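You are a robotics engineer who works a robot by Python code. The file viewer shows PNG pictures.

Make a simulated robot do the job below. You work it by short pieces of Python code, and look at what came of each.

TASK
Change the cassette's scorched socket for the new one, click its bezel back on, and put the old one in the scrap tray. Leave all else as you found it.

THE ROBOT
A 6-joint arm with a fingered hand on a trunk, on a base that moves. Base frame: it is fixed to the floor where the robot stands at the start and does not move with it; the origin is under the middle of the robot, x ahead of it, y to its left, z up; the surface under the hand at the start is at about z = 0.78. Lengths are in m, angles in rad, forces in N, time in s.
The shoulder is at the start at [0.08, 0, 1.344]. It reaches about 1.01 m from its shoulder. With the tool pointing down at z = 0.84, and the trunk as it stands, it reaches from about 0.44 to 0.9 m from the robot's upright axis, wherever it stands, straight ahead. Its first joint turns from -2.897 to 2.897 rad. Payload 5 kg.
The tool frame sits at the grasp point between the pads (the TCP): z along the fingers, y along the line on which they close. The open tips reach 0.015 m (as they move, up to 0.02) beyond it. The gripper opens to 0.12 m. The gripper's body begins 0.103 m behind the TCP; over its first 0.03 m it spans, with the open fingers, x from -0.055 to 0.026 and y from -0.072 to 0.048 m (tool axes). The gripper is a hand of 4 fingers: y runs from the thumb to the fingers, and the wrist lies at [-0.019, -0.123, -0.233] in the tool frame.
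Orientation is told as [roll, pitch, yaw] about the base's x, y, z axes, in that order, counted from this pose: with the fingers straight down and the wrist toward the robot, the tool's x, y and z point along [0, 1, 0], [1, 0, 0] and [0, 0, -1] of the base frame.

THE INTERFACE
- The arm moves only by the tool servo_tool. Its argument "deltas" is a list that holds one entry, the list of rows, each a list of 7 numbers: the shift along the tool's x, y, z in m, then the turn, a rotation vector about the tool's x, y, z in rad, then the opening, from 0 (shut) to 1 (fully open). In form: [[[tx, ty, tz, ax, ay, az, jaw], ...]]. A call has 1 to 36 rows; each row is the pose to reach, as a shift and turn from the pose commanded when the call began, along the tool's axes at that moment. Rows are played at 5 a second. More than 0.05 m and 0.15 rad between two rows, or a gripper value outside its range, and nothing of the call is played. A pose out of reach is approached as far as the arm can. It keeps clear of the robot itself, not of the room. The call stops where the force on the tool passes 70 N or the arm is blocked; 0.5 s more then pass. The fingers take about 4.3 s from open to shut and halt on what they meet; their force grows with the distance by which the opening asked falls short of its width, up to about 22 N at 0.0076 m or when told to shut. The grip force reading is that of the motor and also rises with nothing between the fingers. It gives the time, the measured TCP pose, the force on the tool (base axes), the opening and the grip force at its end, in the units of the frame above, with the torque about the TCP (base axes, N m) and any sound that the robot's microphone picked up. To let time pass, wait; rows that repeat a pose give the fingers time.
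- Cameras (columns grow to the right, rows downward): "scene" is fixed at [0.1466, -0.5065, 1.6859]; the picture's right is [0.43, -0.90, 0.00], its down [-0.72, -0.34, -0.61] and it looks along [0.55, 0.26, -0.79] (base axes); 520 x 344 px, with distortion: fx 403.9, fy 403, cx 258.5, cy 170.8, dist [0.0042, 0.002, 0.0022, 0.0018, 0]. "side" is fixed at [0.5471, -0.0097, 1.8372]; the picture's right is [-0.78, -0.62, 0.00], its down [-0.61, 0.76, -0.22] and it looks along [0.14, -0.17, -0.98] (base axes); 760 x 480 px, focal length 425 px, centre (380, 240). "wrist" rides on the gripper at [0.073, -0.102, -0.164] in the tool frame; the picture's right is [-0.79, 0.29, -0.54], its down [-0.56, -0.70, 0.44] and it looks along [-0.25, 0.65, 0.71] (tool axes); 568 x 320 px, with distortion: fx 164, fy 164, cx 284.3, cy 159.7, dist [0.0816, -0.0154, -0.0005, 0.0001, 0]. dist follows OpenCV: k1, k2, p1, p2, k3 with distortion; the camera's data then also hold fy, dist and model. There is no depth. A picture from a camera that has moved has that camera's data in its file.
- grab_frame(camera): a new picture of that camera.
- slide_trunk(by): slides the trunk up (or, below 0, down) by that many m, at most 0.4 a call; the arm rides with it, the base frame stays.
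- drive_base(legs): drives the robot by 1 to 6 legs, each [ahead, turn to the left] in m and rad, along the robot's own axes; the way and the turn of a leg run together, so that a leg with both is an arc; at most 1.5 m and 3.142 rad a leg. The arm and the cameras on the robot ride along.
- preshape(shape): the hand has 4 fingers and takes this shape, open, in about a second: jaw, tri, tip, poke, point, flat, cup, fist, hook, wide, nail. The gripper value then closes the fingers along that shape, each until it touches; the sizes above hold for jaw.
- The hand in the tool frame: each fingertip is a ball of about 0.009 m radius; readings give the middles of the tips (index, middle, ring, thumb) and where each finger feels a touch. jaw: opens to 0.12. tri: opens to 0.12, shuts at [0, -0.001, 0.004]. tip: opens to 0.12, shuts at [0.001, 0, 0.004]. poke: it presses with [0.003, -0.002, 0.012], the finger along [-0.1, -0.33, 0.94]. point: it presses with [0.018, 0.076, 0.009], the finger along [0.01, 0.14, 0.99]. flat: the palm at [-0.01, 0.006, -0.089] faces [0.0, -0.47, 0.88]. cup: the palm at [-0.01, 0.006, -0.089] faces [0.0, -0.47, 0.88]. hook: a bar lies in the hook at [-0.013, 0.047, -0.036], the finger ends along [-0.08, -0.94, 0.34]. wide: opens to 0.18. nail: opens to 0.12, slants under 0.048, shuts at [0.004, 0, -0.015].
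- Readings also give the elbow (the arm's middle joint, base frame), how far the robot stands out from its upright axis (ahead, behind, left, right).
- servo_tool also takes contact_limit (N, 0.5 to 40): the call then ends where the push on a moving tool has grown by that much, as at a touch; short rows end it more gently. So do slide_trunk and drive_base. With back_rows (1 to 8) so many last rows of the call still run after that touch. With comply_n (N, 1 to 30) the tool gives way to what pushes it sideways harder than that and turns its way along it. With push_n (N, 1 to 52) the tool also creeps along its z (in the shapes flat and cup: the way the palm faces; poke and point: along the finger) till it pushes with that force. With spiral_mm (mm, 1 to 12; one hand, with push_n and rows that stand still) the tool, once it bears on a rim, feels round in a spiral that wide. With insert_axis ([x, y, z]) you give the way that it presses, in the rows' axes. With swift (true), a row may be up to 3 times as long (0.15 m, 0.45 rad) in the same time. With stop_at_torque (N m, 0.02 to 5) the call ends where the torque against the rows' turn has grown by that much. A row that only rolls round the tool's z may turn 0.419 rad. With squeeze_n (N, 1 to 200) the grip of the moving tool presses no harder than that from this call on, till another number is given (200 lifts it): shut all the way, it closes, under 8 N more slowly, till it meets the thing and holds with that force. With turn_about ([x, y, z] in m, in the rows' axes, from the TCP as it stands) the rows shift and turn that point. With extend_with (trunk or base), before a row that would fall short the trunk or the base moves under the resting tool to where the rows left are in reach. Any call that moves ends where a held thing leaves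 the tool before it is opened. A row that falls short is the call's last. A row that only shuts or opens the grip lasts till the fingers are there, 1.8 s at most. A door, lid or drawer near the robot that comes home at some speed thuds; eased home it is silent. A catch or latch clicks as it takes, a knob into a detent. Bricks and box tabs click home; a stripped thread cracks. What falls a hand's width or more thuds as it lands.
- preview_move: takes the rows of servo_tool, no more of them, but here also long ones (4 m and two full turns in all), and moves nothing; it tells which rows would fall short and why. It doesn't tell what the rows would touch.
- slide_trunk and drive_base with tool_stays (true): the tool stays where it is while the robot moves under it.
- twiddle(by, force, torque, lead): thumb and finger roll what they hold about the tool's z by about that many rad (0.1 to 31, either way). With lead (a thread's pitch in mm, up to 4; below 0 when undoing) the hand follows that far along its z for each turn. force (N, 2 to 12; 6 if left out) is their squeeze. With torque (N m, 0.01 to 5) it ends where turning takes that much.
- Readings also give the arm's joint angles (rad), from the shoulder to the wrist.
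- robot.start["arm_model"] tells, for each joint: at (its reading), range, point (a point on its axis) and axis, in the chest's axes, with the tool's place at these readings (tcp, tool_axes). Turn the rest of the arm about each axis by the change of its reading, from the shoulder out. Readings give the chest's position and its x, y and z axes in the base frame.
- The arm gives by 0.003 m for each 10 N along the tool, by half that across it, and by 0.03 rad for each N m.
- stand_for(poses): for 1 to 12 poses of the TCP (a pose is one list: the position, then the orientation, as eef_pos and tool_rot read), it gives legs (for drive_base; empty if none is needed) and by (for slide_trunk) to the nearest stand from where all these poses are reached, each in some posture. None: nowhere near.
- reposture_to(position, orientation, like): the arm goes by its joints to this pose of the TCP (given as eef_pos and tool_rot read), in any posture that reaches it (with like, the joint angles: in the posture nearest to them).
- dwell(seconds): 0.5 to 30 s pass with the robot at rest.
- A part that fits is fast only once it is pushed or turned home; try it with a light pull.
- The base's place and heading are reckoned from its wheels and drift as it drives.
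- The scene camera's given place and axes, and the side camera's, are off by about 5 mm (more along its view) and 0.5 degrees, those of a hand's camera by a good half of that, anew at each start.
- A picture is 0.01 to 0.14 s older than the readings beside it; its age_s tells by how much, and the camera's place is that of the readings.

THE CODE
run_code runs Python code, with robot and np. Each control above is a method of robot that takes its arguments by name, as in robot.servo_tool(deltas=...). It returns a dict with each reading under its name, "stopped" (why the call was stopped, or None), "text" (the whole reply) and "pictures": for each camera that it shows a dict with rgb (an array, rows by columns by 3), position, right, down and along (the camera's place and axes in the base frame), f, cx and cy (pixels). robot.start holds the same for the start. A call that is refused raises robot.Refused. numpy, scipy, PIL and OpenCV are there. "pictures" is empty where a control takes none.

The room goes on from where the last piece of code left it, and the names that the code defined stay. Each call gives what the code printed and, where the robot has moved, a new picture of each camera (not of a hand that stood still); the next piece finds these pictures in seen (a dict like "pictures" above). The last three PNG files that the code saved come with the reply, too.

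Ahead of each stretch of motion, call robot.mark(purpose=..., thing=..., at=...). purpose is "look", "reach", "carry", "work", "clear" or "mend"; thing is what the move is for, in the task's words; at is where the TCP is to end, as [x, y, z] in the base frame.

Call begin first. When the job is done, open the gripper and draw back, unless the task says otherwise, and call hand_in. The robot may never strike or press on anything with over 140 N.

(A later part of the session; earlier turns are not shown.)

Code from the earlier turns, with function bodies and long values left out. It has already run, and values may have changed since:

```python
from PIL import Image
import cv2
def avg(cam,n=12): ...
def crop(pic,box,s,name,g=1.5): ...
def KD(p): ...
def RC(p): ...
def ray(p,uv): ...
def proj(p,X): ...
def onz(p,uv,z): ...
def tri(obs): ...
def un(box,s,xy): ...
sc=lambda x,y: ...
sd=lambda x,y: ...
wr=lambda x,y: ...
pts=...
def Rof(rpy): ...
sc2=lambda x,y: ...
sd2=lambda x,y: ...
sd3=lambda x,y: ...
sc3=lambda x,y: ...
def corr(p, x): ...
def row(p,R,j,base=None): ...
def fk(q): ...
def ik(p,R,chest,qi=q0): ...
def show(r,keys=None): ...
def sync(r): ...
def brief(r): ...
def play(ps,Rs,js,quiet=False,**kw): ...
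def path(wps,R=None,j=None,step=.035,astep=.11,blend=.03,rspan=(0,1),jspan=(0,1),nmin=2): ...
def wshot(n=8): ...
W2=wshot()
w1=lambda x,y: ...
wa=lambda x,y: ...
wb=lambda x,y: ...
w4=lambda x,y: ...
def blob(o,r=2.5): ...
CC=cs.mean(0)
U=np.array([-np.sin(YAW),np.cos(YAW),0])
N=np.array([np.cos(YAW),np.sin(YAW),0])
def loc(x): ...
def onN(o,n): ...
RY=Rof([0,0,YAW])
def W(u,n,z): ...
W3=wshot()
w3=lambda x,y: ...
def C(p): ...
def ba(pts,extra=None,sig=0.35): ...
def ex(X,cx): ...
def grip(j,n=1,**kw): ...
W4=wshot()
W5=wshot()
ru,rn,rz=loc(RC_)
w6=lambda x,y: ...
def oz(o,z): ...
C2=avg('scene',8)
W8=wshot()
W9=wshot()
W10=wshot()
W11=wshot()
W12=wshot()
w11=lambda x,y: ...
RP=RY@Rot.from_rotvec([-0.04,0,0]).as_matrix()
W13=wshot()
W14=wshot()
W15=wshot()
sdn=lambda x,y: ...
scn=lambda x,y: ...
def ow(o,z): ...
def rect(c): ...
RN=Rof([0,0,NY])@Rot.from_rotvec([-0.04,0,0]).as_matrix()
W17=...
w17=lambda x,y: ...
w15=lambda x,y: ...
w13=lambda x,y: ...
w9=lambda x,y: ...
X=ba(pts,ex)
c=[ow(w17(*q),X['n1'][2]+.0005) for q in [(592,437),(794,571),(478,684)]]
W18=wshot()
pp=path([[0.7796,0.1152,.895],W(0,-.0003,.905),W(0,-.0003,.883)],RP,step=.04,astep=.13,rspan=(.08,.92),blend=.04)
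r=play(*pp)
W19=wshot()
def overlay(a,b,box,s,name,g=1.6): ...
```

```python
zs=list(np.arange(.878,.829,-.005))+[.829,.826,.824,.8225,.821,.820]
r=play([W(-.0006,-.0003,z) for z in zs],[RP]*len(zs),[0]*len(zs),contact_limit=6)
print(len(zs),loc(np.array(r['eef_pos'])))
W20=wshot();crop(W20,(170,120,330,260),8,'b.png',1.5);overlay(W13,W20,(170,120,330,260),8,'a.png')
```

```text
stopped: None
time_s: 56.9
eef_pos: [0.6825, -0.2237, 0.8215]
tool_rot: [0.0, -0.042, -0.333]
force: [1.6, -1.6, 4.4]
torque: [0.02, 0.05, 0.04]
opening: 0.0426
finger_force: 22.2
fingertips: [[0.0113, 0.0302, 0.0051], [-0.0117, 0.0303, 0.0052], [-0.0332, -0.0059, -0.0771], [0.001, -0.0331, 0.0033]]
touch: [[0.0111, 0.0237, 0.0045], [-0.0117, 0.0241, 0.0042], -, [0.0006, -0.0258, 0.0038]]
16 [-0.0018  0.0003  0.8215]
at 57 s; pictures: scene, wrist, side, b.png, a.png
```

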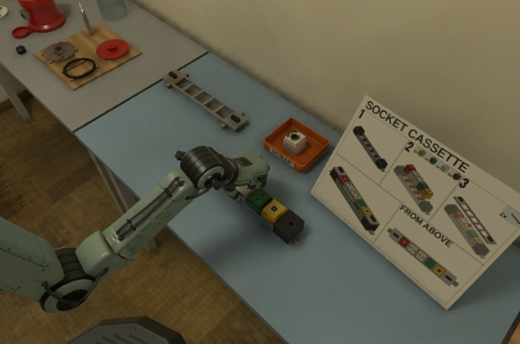

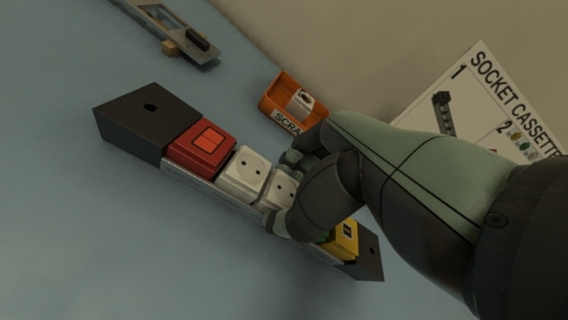

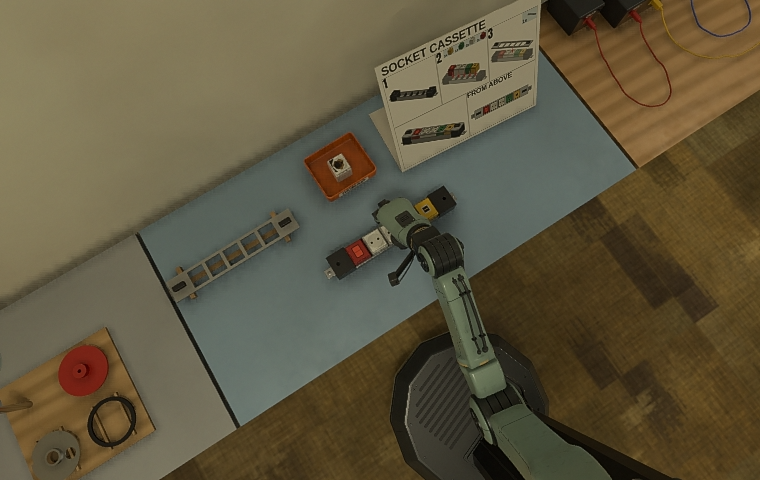

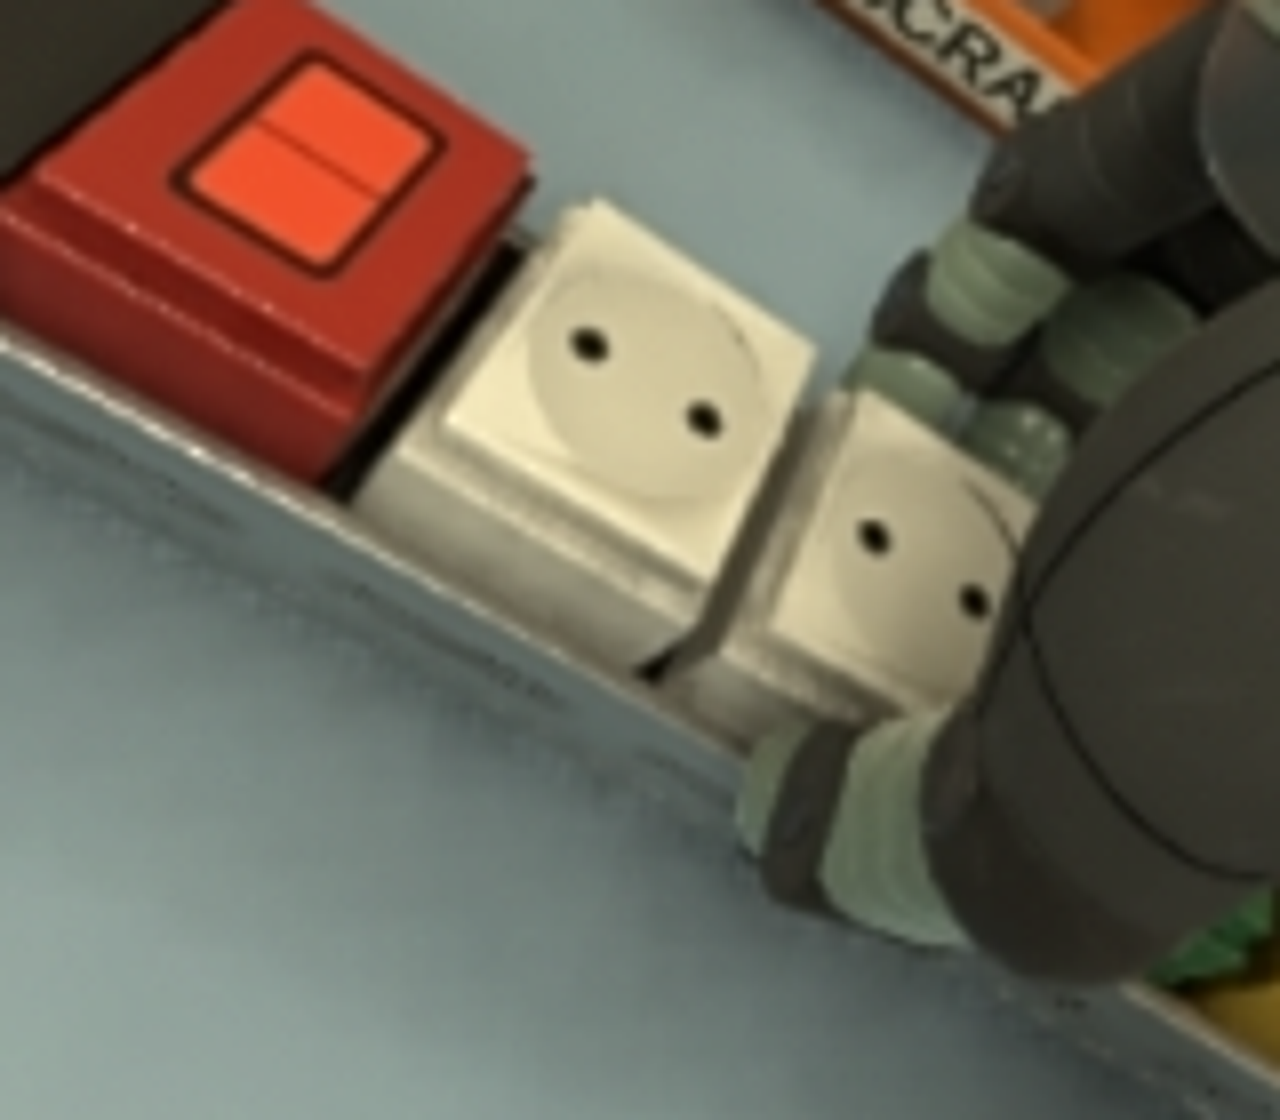

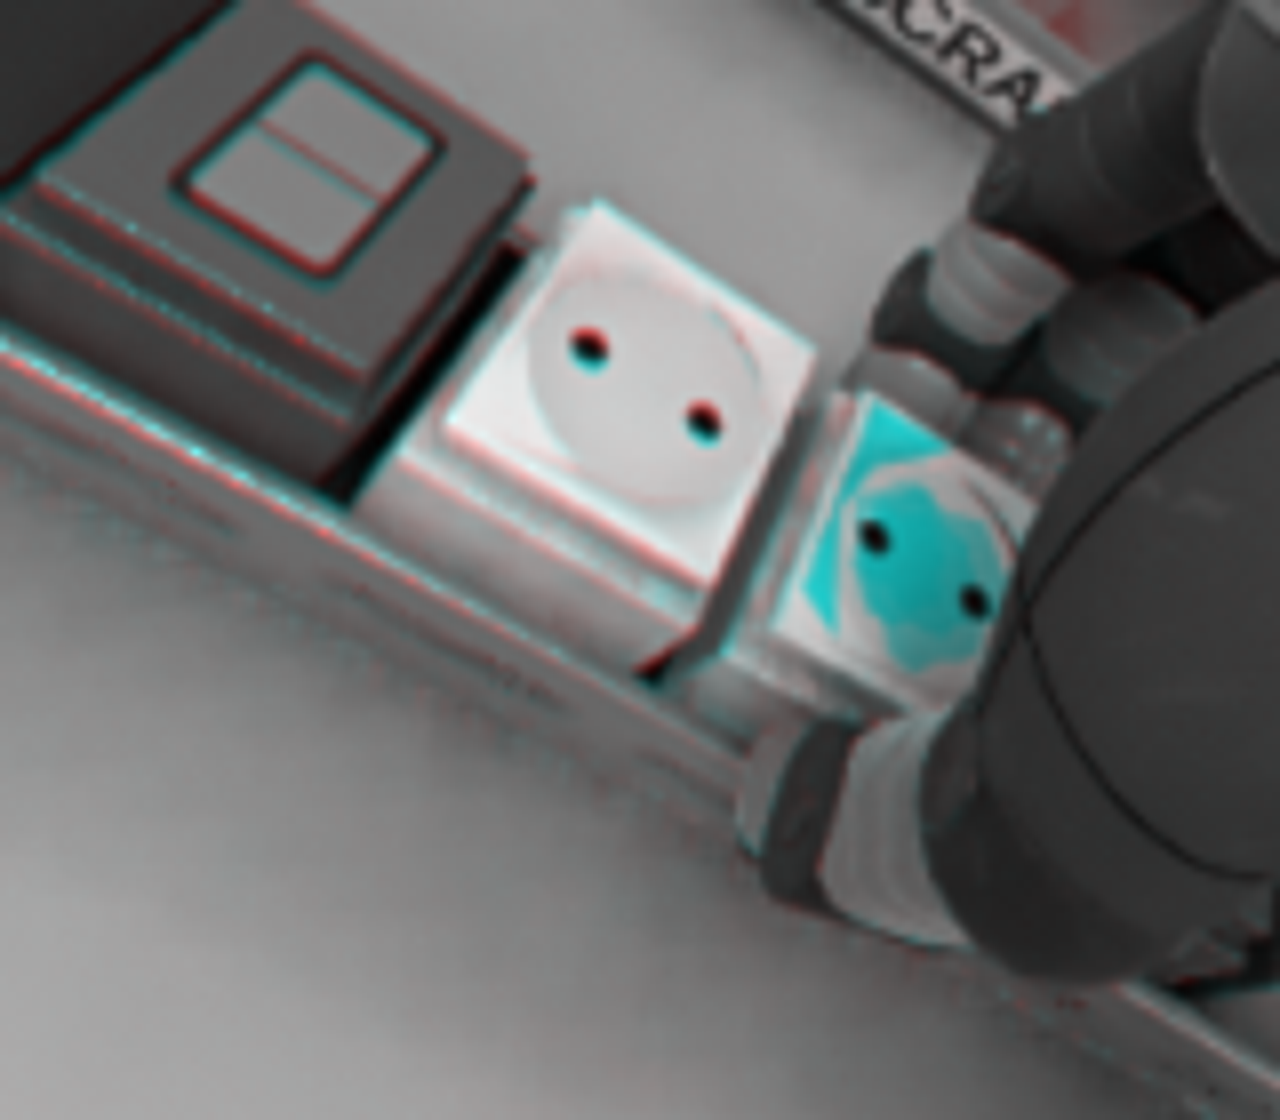

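```python
def holes(Wp,xy):
    o=[oz(blob((Wp,un((170,120),8,q)),3.6),.834) for q in xy];print(np.array(o),(o[0]+o[1]-o[2]-o[3])/2)
holes(W20,[(589,344),(704,420),(874,537),(974,601)])
robot.mark(purpose='work',thing='new socket',at=list(W(-.0006,0,.820)))
zs=[.819,.818,.817,.816,.815]
r=play([W(-.0006,-.0003,z) for z in zs],[RP]*len(zs),[0]*len(zs),contact_limit=14)
print(loc(np.array(r['eef_pos'])))
W21=wshot();crop(W21,(170,120,330,260),8,'b.png',1.5)
holes(W21,[(589,342),(704,418),(874,535),(974,599)])
```

```text
[[ 0.0576 -0.0029  0.834 ]
 [ 0.0389 -0.0029  0.834 ]
 [ 0.0088 -0.0038  0.834 ]
 [-0.0106 -0.0034  0.834 ]] [0.0491 0.0007 0.    ]
stopped: None
time_s: 58.1
eef_pos: [0.6826, -0.2237, 0.8211]
tool_rot: [-0.002, -0.045, -0.33]
force: [1.0, -1.2, 11.7]
torque: [0.03, 0.05, 0.09]
opening: 0.0426
finger_force: 22.0
fingertips: [[0.0113, 0.0302, 0.0051], [-0.0117, 0.0303, 0.0052], [-0.0332, -0.0059, -0.0771], [0.001, -0.0331, 0.0033]]
touch: [[0.0118, 0.024, 0.0056], [-0.012, 0.0238, 0.0045], -, [0.0, -0.0264, 0.0043]]
[-0.0018  0.0004  0.8211]
[[ 0.0575 -0.003   0.834 ]
 [ 0.0389 -0.0031  0.834 ]
 [ 0.0092 -0.0039  0.834 ]
 [-0.0105 -0.0035  0.834 ]] [0.0489 0.0007 0.    ]
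at 58 s; pictures: scene, wrist, side, b.png
```

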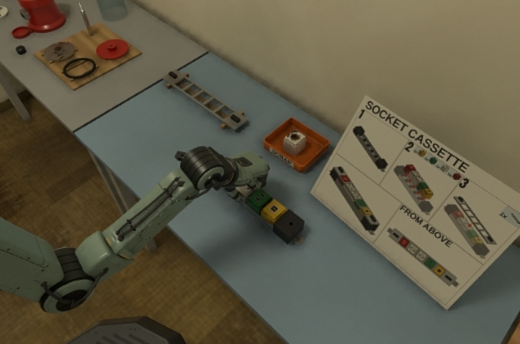

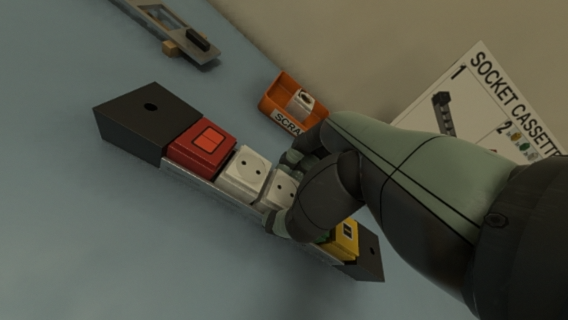

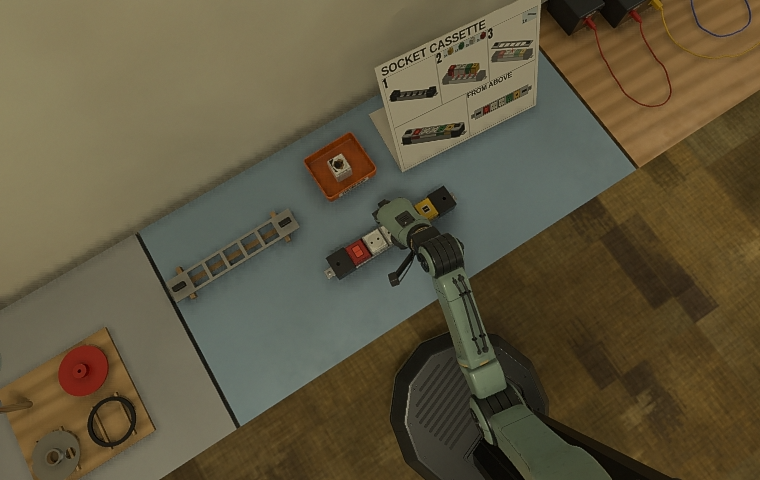

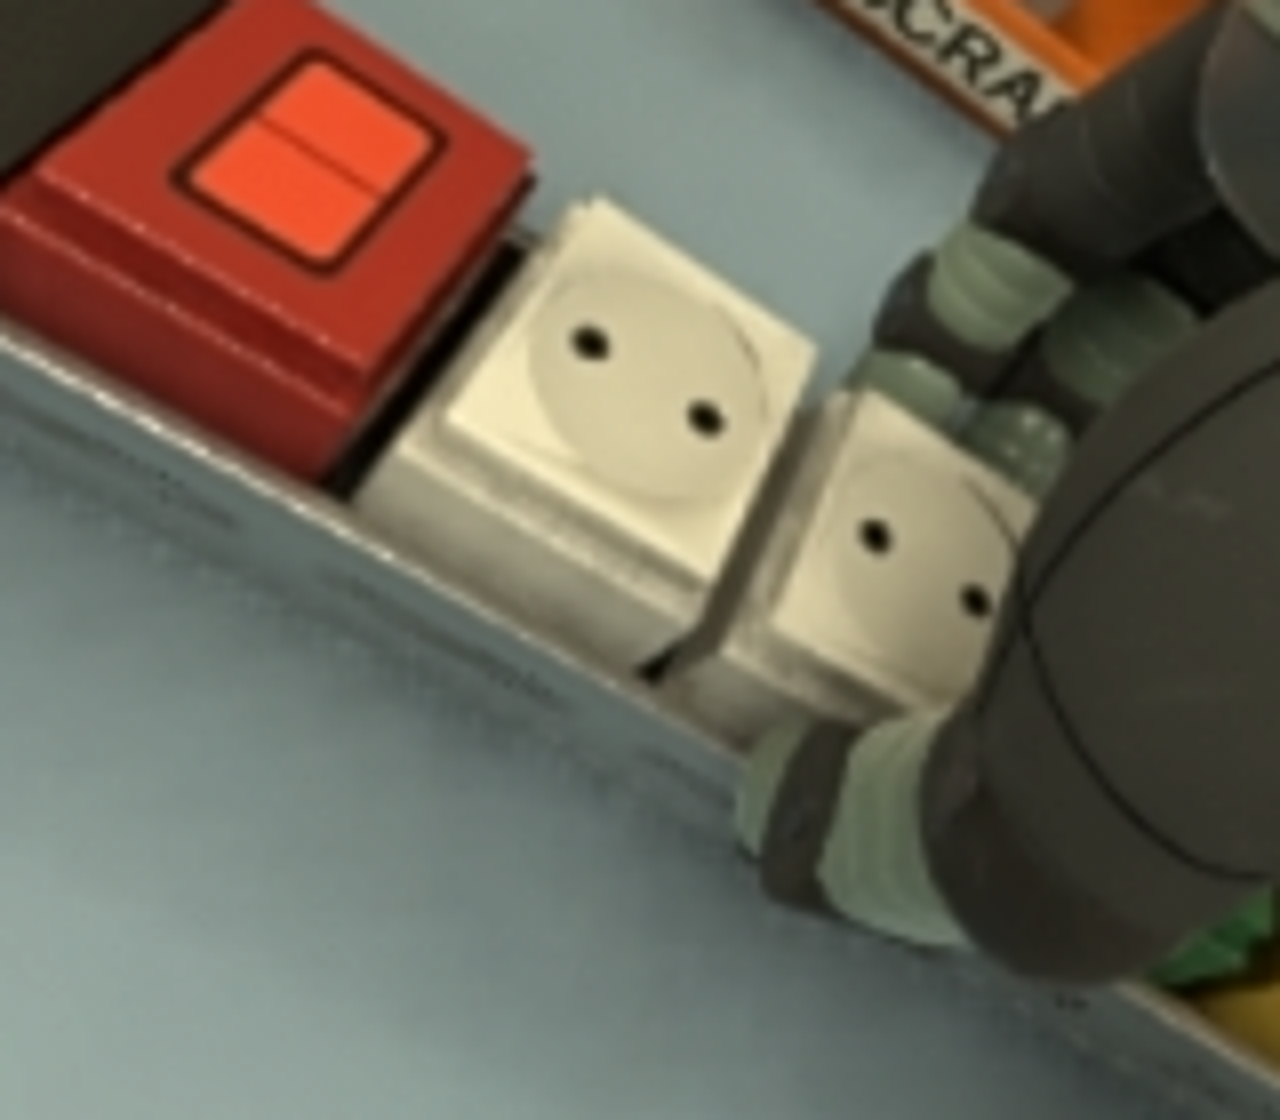

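```python
def ortho(Wp,z,ref,ur=(.08,-.03),nr=(.035,-.04),s=10000):
    # rectify on the plane z, shifted so that the neighbour's holes are at their nominal place
    o=np.mean([oz(blob((Wp,un((170,120),8,q)),3.6),.834) for q in ref],0);d=o[:2]-np.array([.0495,0])
    us=np.arange(ur[0],ur[1],-1/s)+d[0];ns=np.arange(nr[0],nr[1],-1/s)+d[1]
    uu,nn=np.meshgrid(us,ns);Pn=CC+uu[...,None]*U+nn[...,None]*N;Pn[...,2]=z
    m=proj(C(Wp),Pn.reshape(-1,3)).reshape(*uu.shape,2).astype(np.float32)
    im=cv2.remap(np.clip(Wp['rgb']*1.5,0,255).astype(np.uint8),m[...,0],m[...,1],cv2.INTER_CUBIC)
    for c in [0,.0495]:
        cv2.rectangle(im,(int((ur[0]-c-.0195)*s),int((nr[0]-.0217)*s)),(int((ur[0]-c+.0195)*s),int((nr[0]+.0217)*s)),(0,0,255),1)
    return im
ims=[ortho(W11,.8345,[(585,368),(695,441)],s=6000),ortho(W13,.8345,[(589,353),(704,427)],s=6000),ortho(W12,.8345,[(515,442),(618,505)],s=6000),ortho(W21,.8345,[(589,342),(704,418)],s=6000)]
Image.fromarray(np.vstack([np.hstack(ims[:2]),np.hstack(ims[2:])])).save('a.png')
```

```text
at 58 s; pictures: a.png
```

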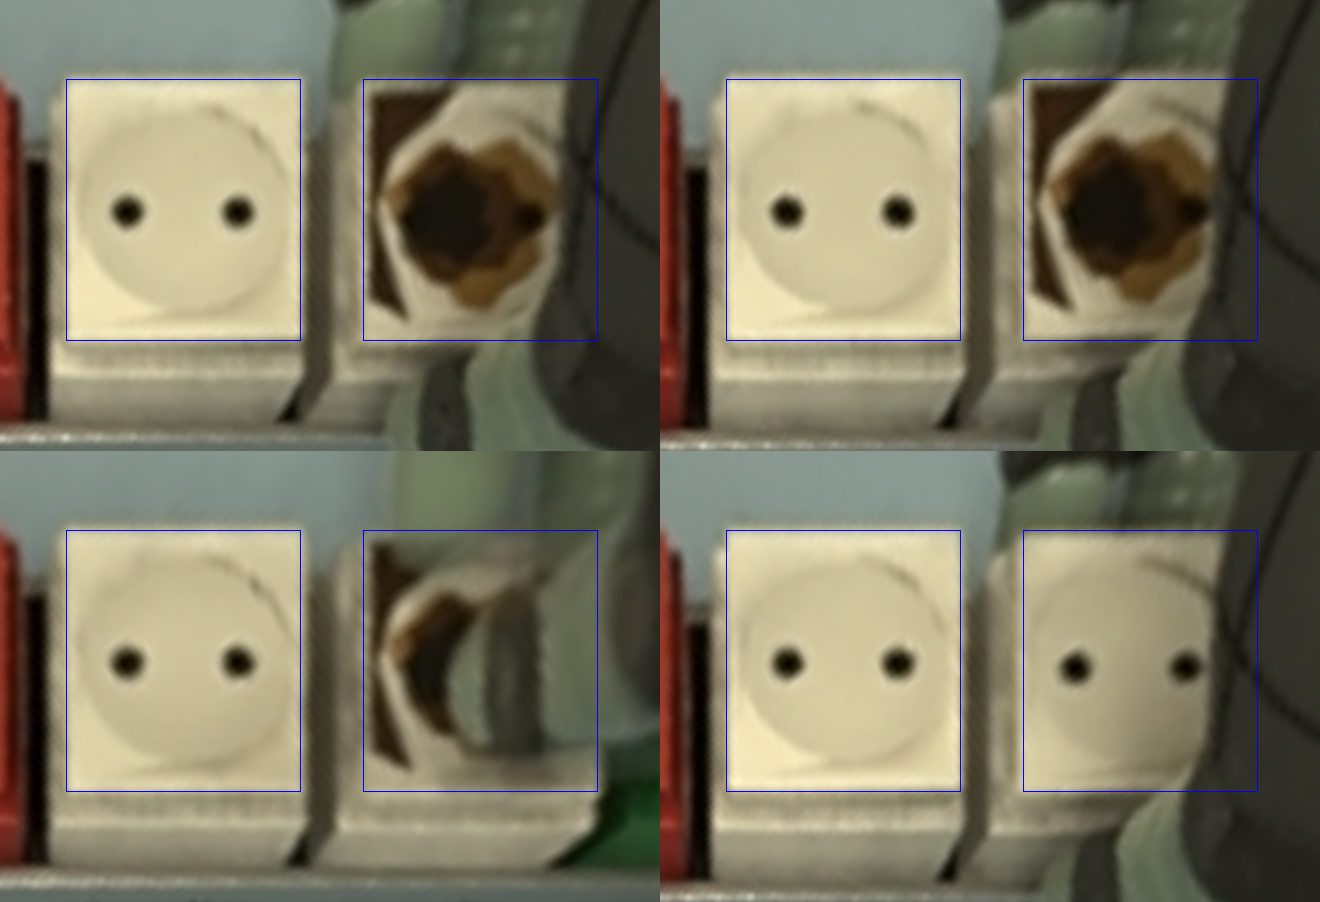

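```python
zs=[.8135,.812,.8105,.809]
r=play([W(-.0008,-.0001,z) for z in zs],[RP]*len(zs),[0]*len(zs),contact_limit=12)
print(loc(np.array(r['eef_pos'])))
W22=wshot()
if not r['stopped']:
    zs=[.813,.818,.822,.824,.8255]
    r=play([W(-.0008,-.0001,z) for z in zs],[RP]*len(zs),[0]*len(zs))
    print(loc(np.array(r['eef_pos'])))
    W23=wshot();overlay(W22,W23,(170,120,330,260),8,'a.png')
```

```text
stopped: None
time_s: 59.1
eef_pos: [0.6825, -0.2236, 0.8216]
tool_rot: [-0.002, -0.048, -0.331]
force: [-2.2, 1.4, 21.3]
torque: [0.05, 0.18, -0.02]
opening: 0.0429
finger_force: 22.2
fingertips: [[0.0113, 0.0302, 0.0051], [-0.0118, 0.0298, 0.0041], [-0.0332, -0.0059, -0.0771], [-0.0002, -0.0331, 0.0022]]
touch: [[0.0114, 0.0238, 0.0044], [-0.0119, 0.0241, 0.0057], -, [-0.0015, -0.0256, 0.0039]]
[-0.0018  0.0003  0.8216]
stopped: None
time_s: 60.5
eef_pos: [0.682, -0.2226, 0.8279]
tool_rot: [-0.002, -0.042, -0.333]
force: [1.6, -0.9, -0.8]
torque: [-0.05, 0.0, 0.01]
opening: 0.0422
finger_force: 21.8
fingertips: [[0.0113, 0.0302, 0.0051], [-0.0116, 0.0301, 0.0057], [-0.0332, -0.0059, -0.0771], [-0.0002, -0.0331, 0.0022]]
touch: [[0.0105, 0.0242, 0.005], [-0.0121, 0.024, 0.0041], -, [-0.0013, -0.0253, 0.0044]]
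[-0.001  -0.0005  0.8279]
at 61 s; pictures: scene, wrist, side, a.png
```

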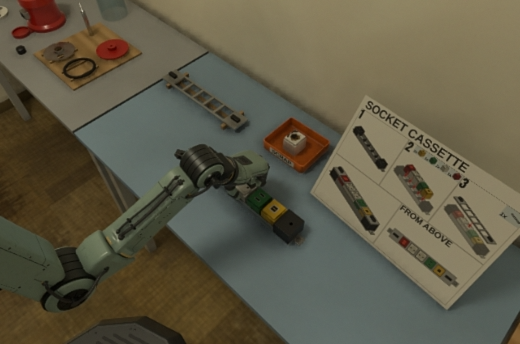

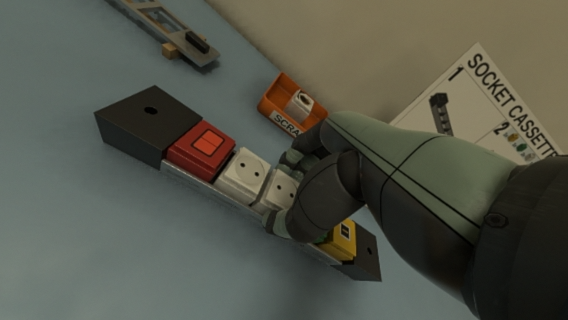

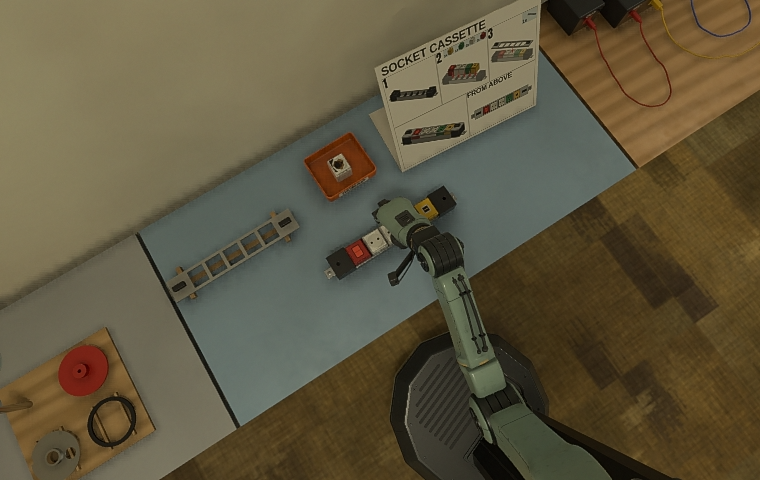

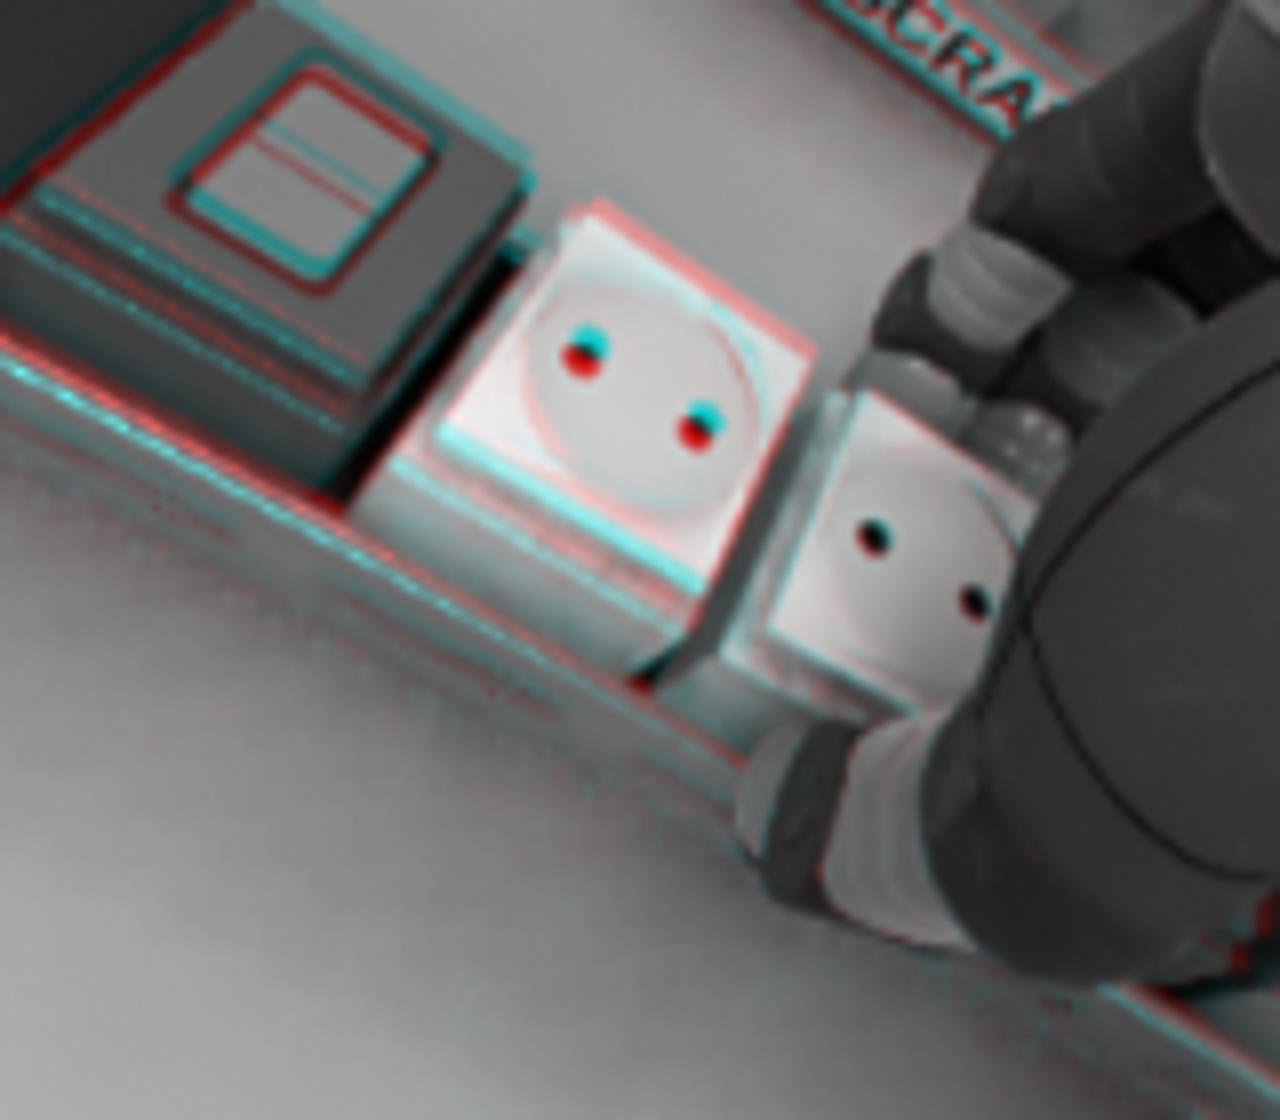

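```python
def auto_ref(Wp):
    return [tuple((np.array(proj(C(Wp),X[k])[0])+.5-np.array([170,120]))*8) for k in ['h1','h2']]
def og(Wp,s=6000): return ortho(Wp,.8345,auto_ref(Wp),s=s)
O={n:og(p) for n,p in dict(W2=W2,W3=W3,W4=W4,W5=W5,W9=W9,W10=W10,W11=W11,W12=W12,W13=W13,W14=W14).items()}
def shift(a,b,box):
    x0,y0,x1,y1=box;t=a[y0:y1,x0:x1].astype(np.float32);m=20
    R=cv2.matchTemplate(b[y0-m:y1+m,x0-m:x1+m].astype(np.float32),t,cv2.TM_CCOEFF_NORMED);_,v,_,(x,y)=cv2.minMaxLoc(R)
    sub=lambda a,b,c:(a-c)/(2*(a-2*b+c))
    try: return np.round([(x+sub(*R[y,x-1:x+2])-m)/6,(y+sub(*R[y-1:y+2,x])-m)/6,v],2)
    except Exception: return None
for n in O: print(n,shift(O['W10'],O[n],(372,100,520,320)),shift(O['W10'],O[n],(362,150,440,325)))
Image.fromarray(np.vstack([np.hstack([O['W3'],O['W9']]),np.hstack([O['W10'],O['W11']]),np.hstack([og(W22),og(W23)])])).save('a.png')
```

```text
W2 [ 0.02 -0.12  0.99] [0.   0.05 0.98]
W3 [0.06 0.04 0.99] [0.01 0.09 0.99]
W4 [ 0.19 -0.05  0.99] [ 0.01 -0.1   0.98]
W5 [ 1.05 -0.14  0.79] [1.39 0.45 0.67]
W9 [ 0.02 -0.    0.99] [0.   0.05 0.98]
W10 [0. 0. 1.] [0. 0. 1.]
W11 [-0.32  0.87  1.  ] [-0.01  1.09  0.98]
W12 [-0.04  0.77  0.8 ] [0.   0.79 0.97]
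W13 [-0.01 -0.48  0.99] [ 0.   -0.39  0.99]
W14 [ 0.22 -2.04  0.99] [ 0.01 -2.01  0.98]
at 61 s; pictures: a.png
```

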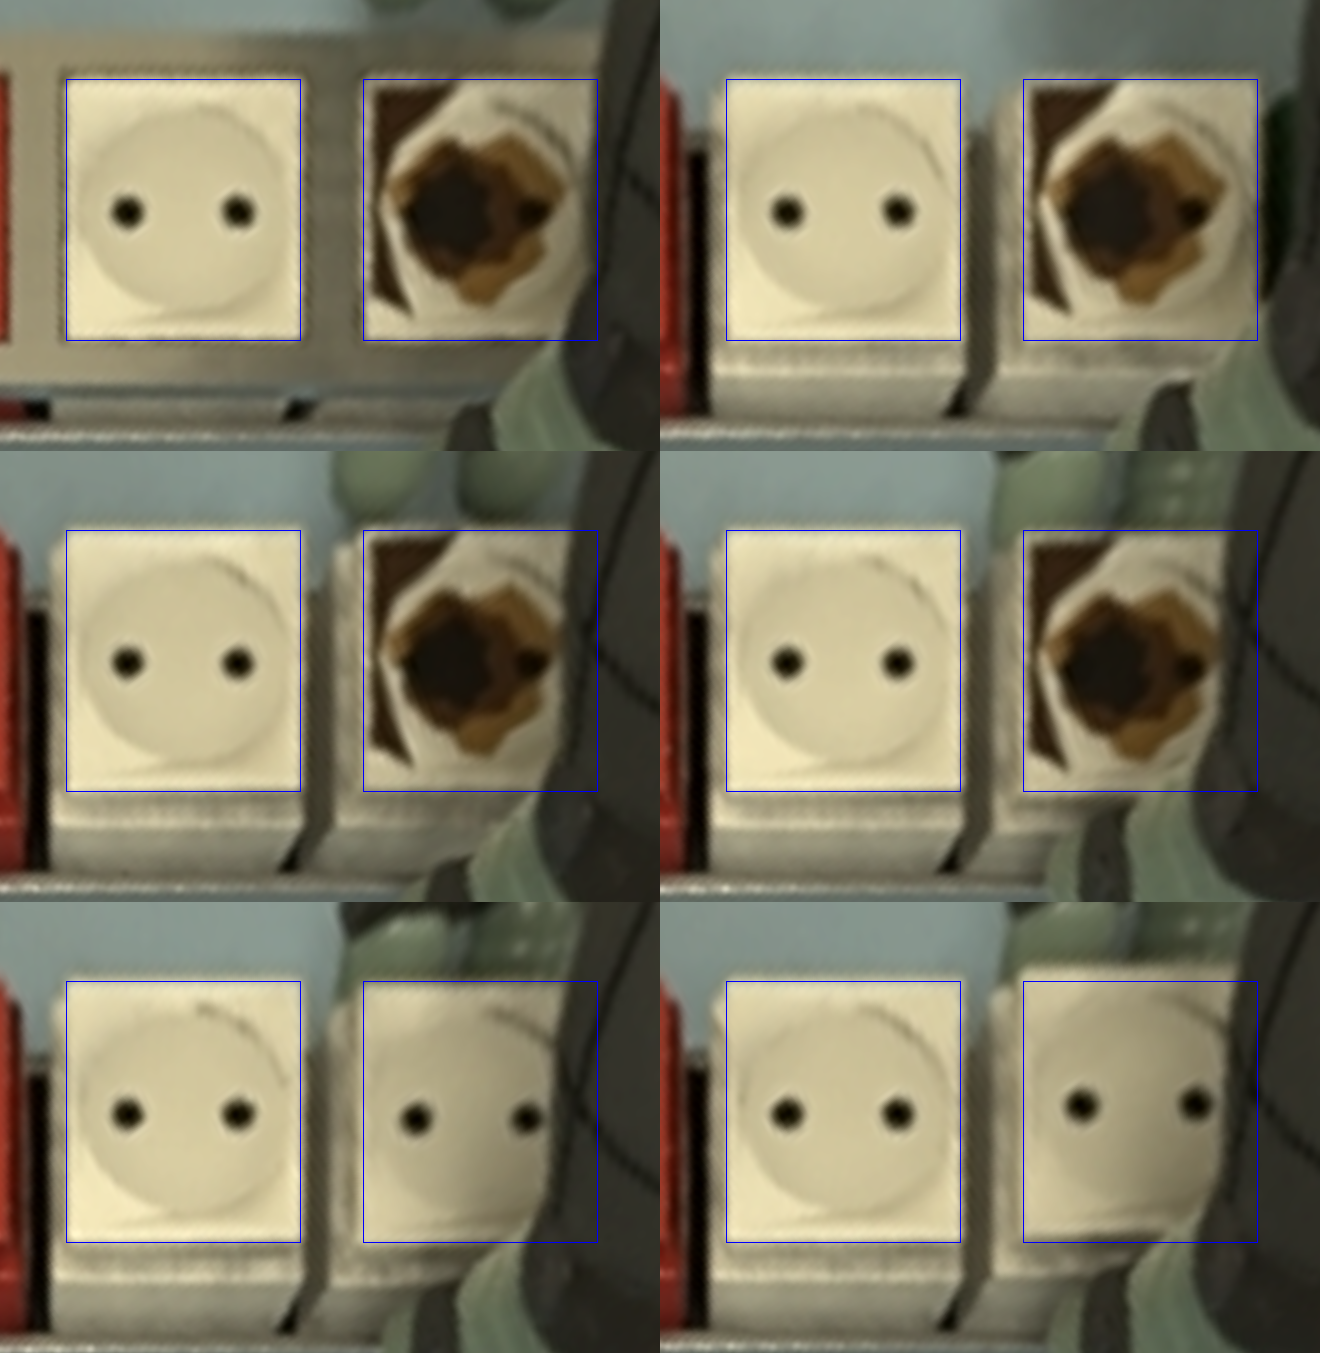

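```python
robot.mark(purpose='carry',thing='new socket',at=list(W(-.0018,.0006,.822)))
zs=[.824,.8225,.821]
r=play([W(-.0018,.0006,z) for z in zs],[RP]*len(zs),[0]*len(zs))
print(loc(np.array(r['eef_pos'])))
def newoff(Wp):
    o=[oz(blob((Wp,tuple(proj(C(Wp),X[k]+d*U)[0])),3.8),.834) for d in [0,-.0495] for k in ['h1','h2']]
    return (o[2]+o[3]-o[0]-o[1])/2+[.0495,0,0],o[3]-o[2]
W24=wshot();print(newoff(W22),newoff(W24))
Image.fromarray(np.hstack([O['W10'],og(W24)])).save('a.png')
```

```text
stopped: None
time_s: 61.3
eef_pos: [0.6822, -0.2231, 0.8223]
tool_rot: [0.0, -0.041, -0.333]
force: [1.1, -1.0, 1.5]
torque: [0.0, -0.03, -0.02]
opening: 0.0422
finger_force: 22.6
fingertips: [[0.0113, 0.0302, 0.0051], [-0.0116, 0.0301, 0.0057], [-0.0332, -0.0059, -0.0771], [-0.0002, -0.0331, 0.0022]]
touch: [[0.0109, 0.024, 0.0046], [-0.0125, 0.0238, 0.0041], -, [-0.0007, -0.0258, 0.0035]]
[-0.0014 -0.0001  0.8223]
(array([-0.0007, -0.0003,  0.    ]), array([-0.0221,  0.0012,  0.    ])) (array([-0.0007, -0.0007,  0.    ]), array([-0.0196,  0.0004,  0.    ]))
at 61 s; pictures: scene, wrist, side, a.png
```

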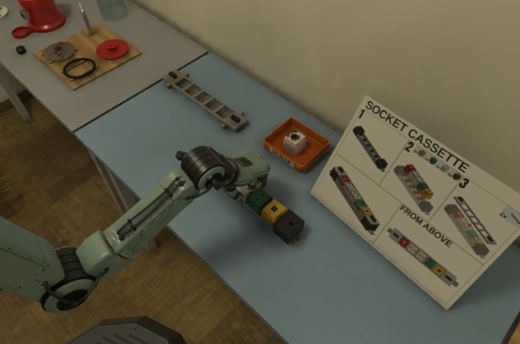

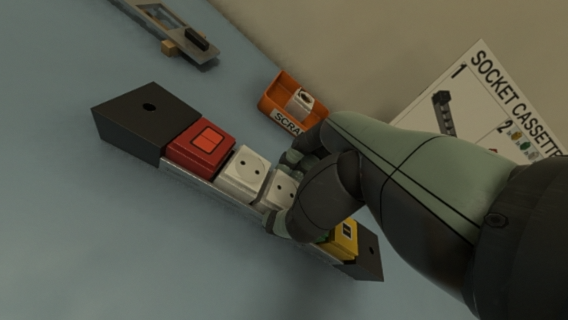

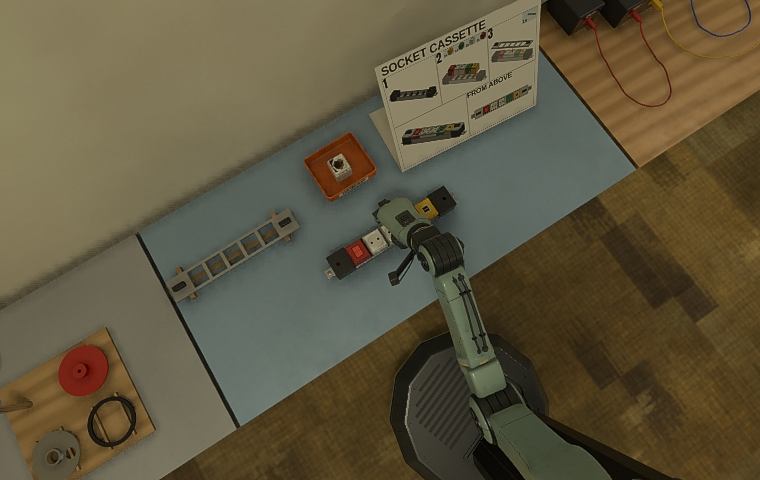

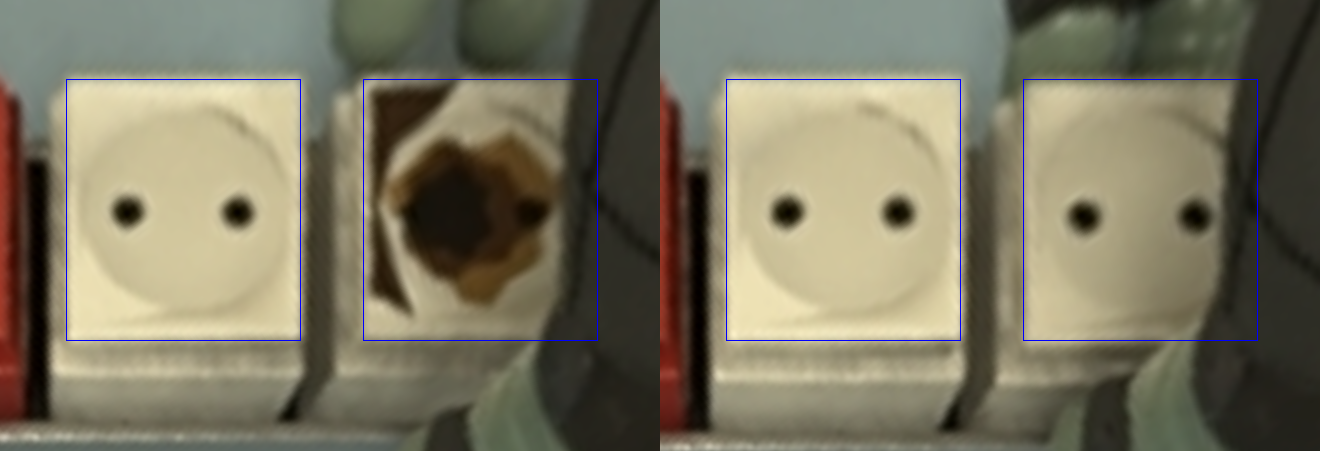

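```python
p=W(-.0017,.0017,.8215)
r=play([p],[RP],[0],quiet=True)
W25=wshot()
robot.mark(purpose='clear',thing='new socket',at=list(W(0,0,.88)))
r=grip(0.54,1)
W26=wshot()
Image.fromarray(np.vstack([np.hstack([O['W10'],og(W25)]),np.hstack([O['W3'],og(W26)])])).save('a.png')
```

```text
stopped: None
time_s: 63.5
eef_pos: [0.6832, -0.2234, 0.8225]
tool_rot: [-0.002, -0.041, -0.333]
force: [0.5, 0.7, -0.1]
mean force: [-0.13, 0.02, 0.42]
torque: [0.04, 0.03, 0.0]
opening: 0.0645
finger_force: 0.1
fingertips: [[0.0108, 0.0409, 0.0056], [-0.0105, 0.0415, 0.0047], [-0.0322, -0.0081, -0.0662], [-0.0005, -0.0428, 0.0036]]
at 64 s; pictures: scene, wrist, side, a.png
```

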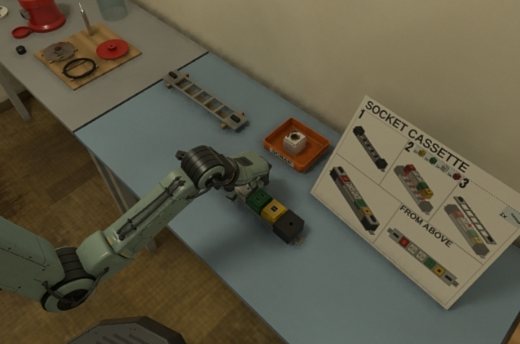

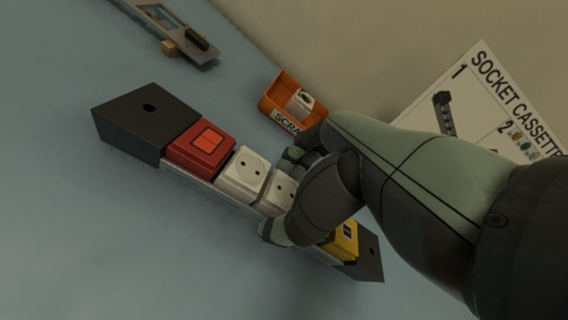

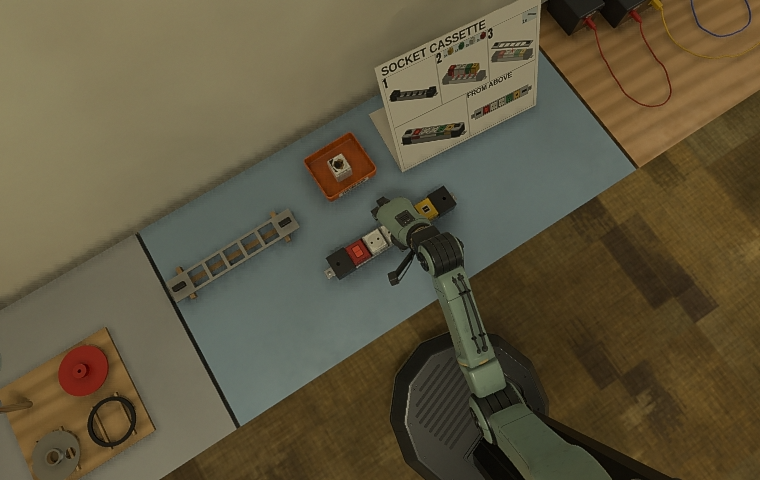

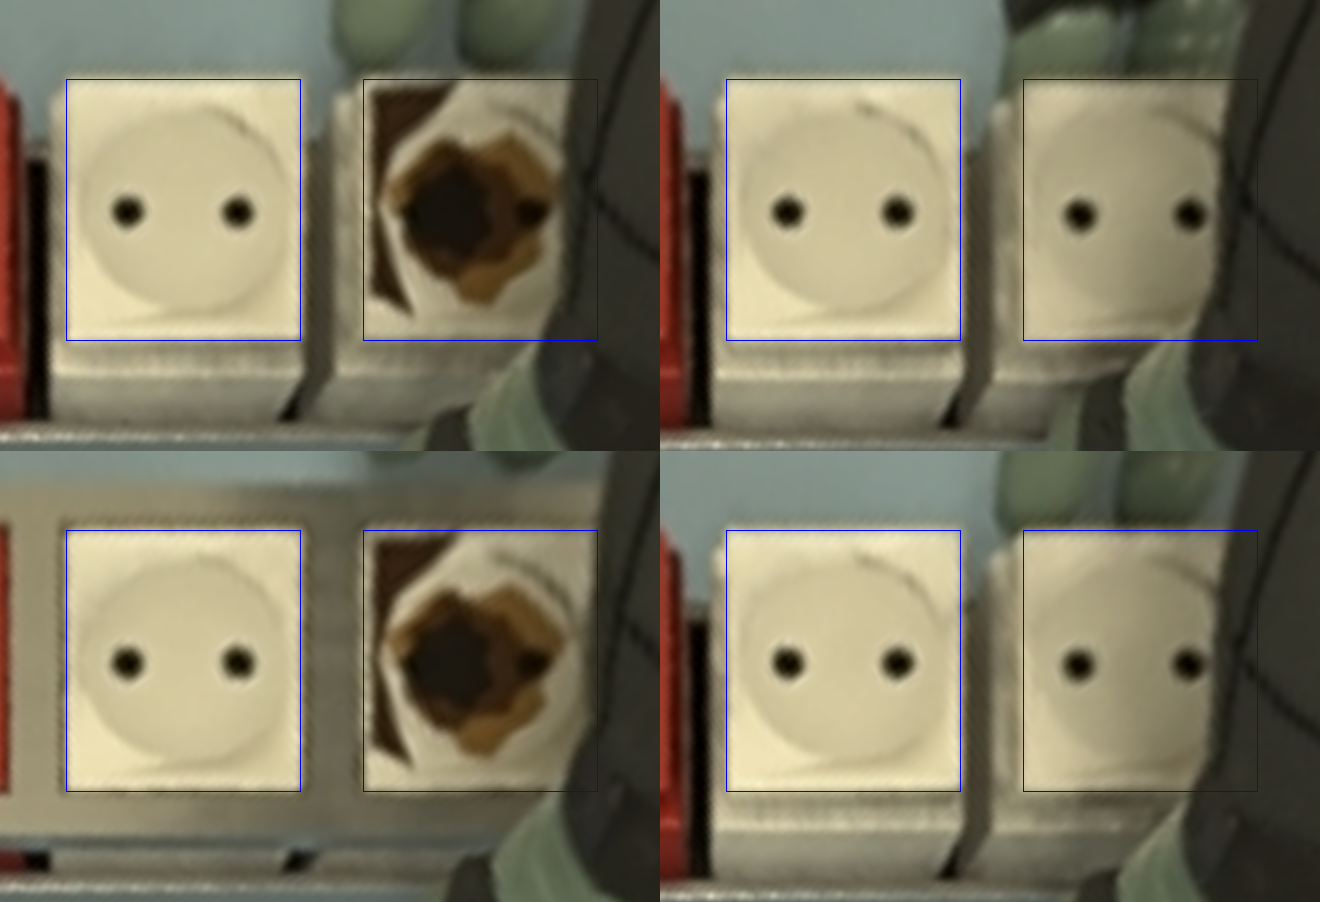

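```python
robot.mark(purpose='reach',thing='bezel',at=list(W(ru,rn-.001,.8058)))
pp=path([W(-.0017,.0017,.89),W(ru,rn-.001,.88),W(ru,rn-.001,.811)],RY,j=0.64,step=.04,blend=.04,jspan=(.1,.6),rspan=(.1,.8))
ps=list(pp[0])+[W(ru,rn-.001,.807),W(ru,rn-.001,.8058)];Rs=pp[1]+[RY]*2;js=pp[2]+[.64]*2
r=play(ps,Rs,js);print(loc(np.array(r['eef_pos'])))
W27=wshot();overlay(W8,W27,(80,60,400,290),4,'a.png')
C4=avg('scene',8);C4['cam']='scene';S4=avg('side',8);S4['cam']='side'
crop(C4,(185,135,315,255),9,'b.png',1.5);overlay(C2,C4,(205,150,290,230),12,'c.png')
```

```text
stopped: None
time_s: 67.7
eef_pos: [0.9579, 0.0676, 0.8042]
tool_rot: [0.0, 0.003, -0.333]
force: [0.6, -0.2, -0.2]
torque: [0.03, 0.01, 0.02]
opening: 0.0771
finger_force: 0.1
fingertips: [[0.0108, 0.0469, 0.0048], [-0.0116, 0.0471, 0.0055], [-0.0322, -0.0085, -0.0657], [0.0003, -0.0481, 0.0043]]
[0.3633 0.1658 0.8042]
at 68 s; pictures: scene, wrist, side, a.png, b.png, c.png
```

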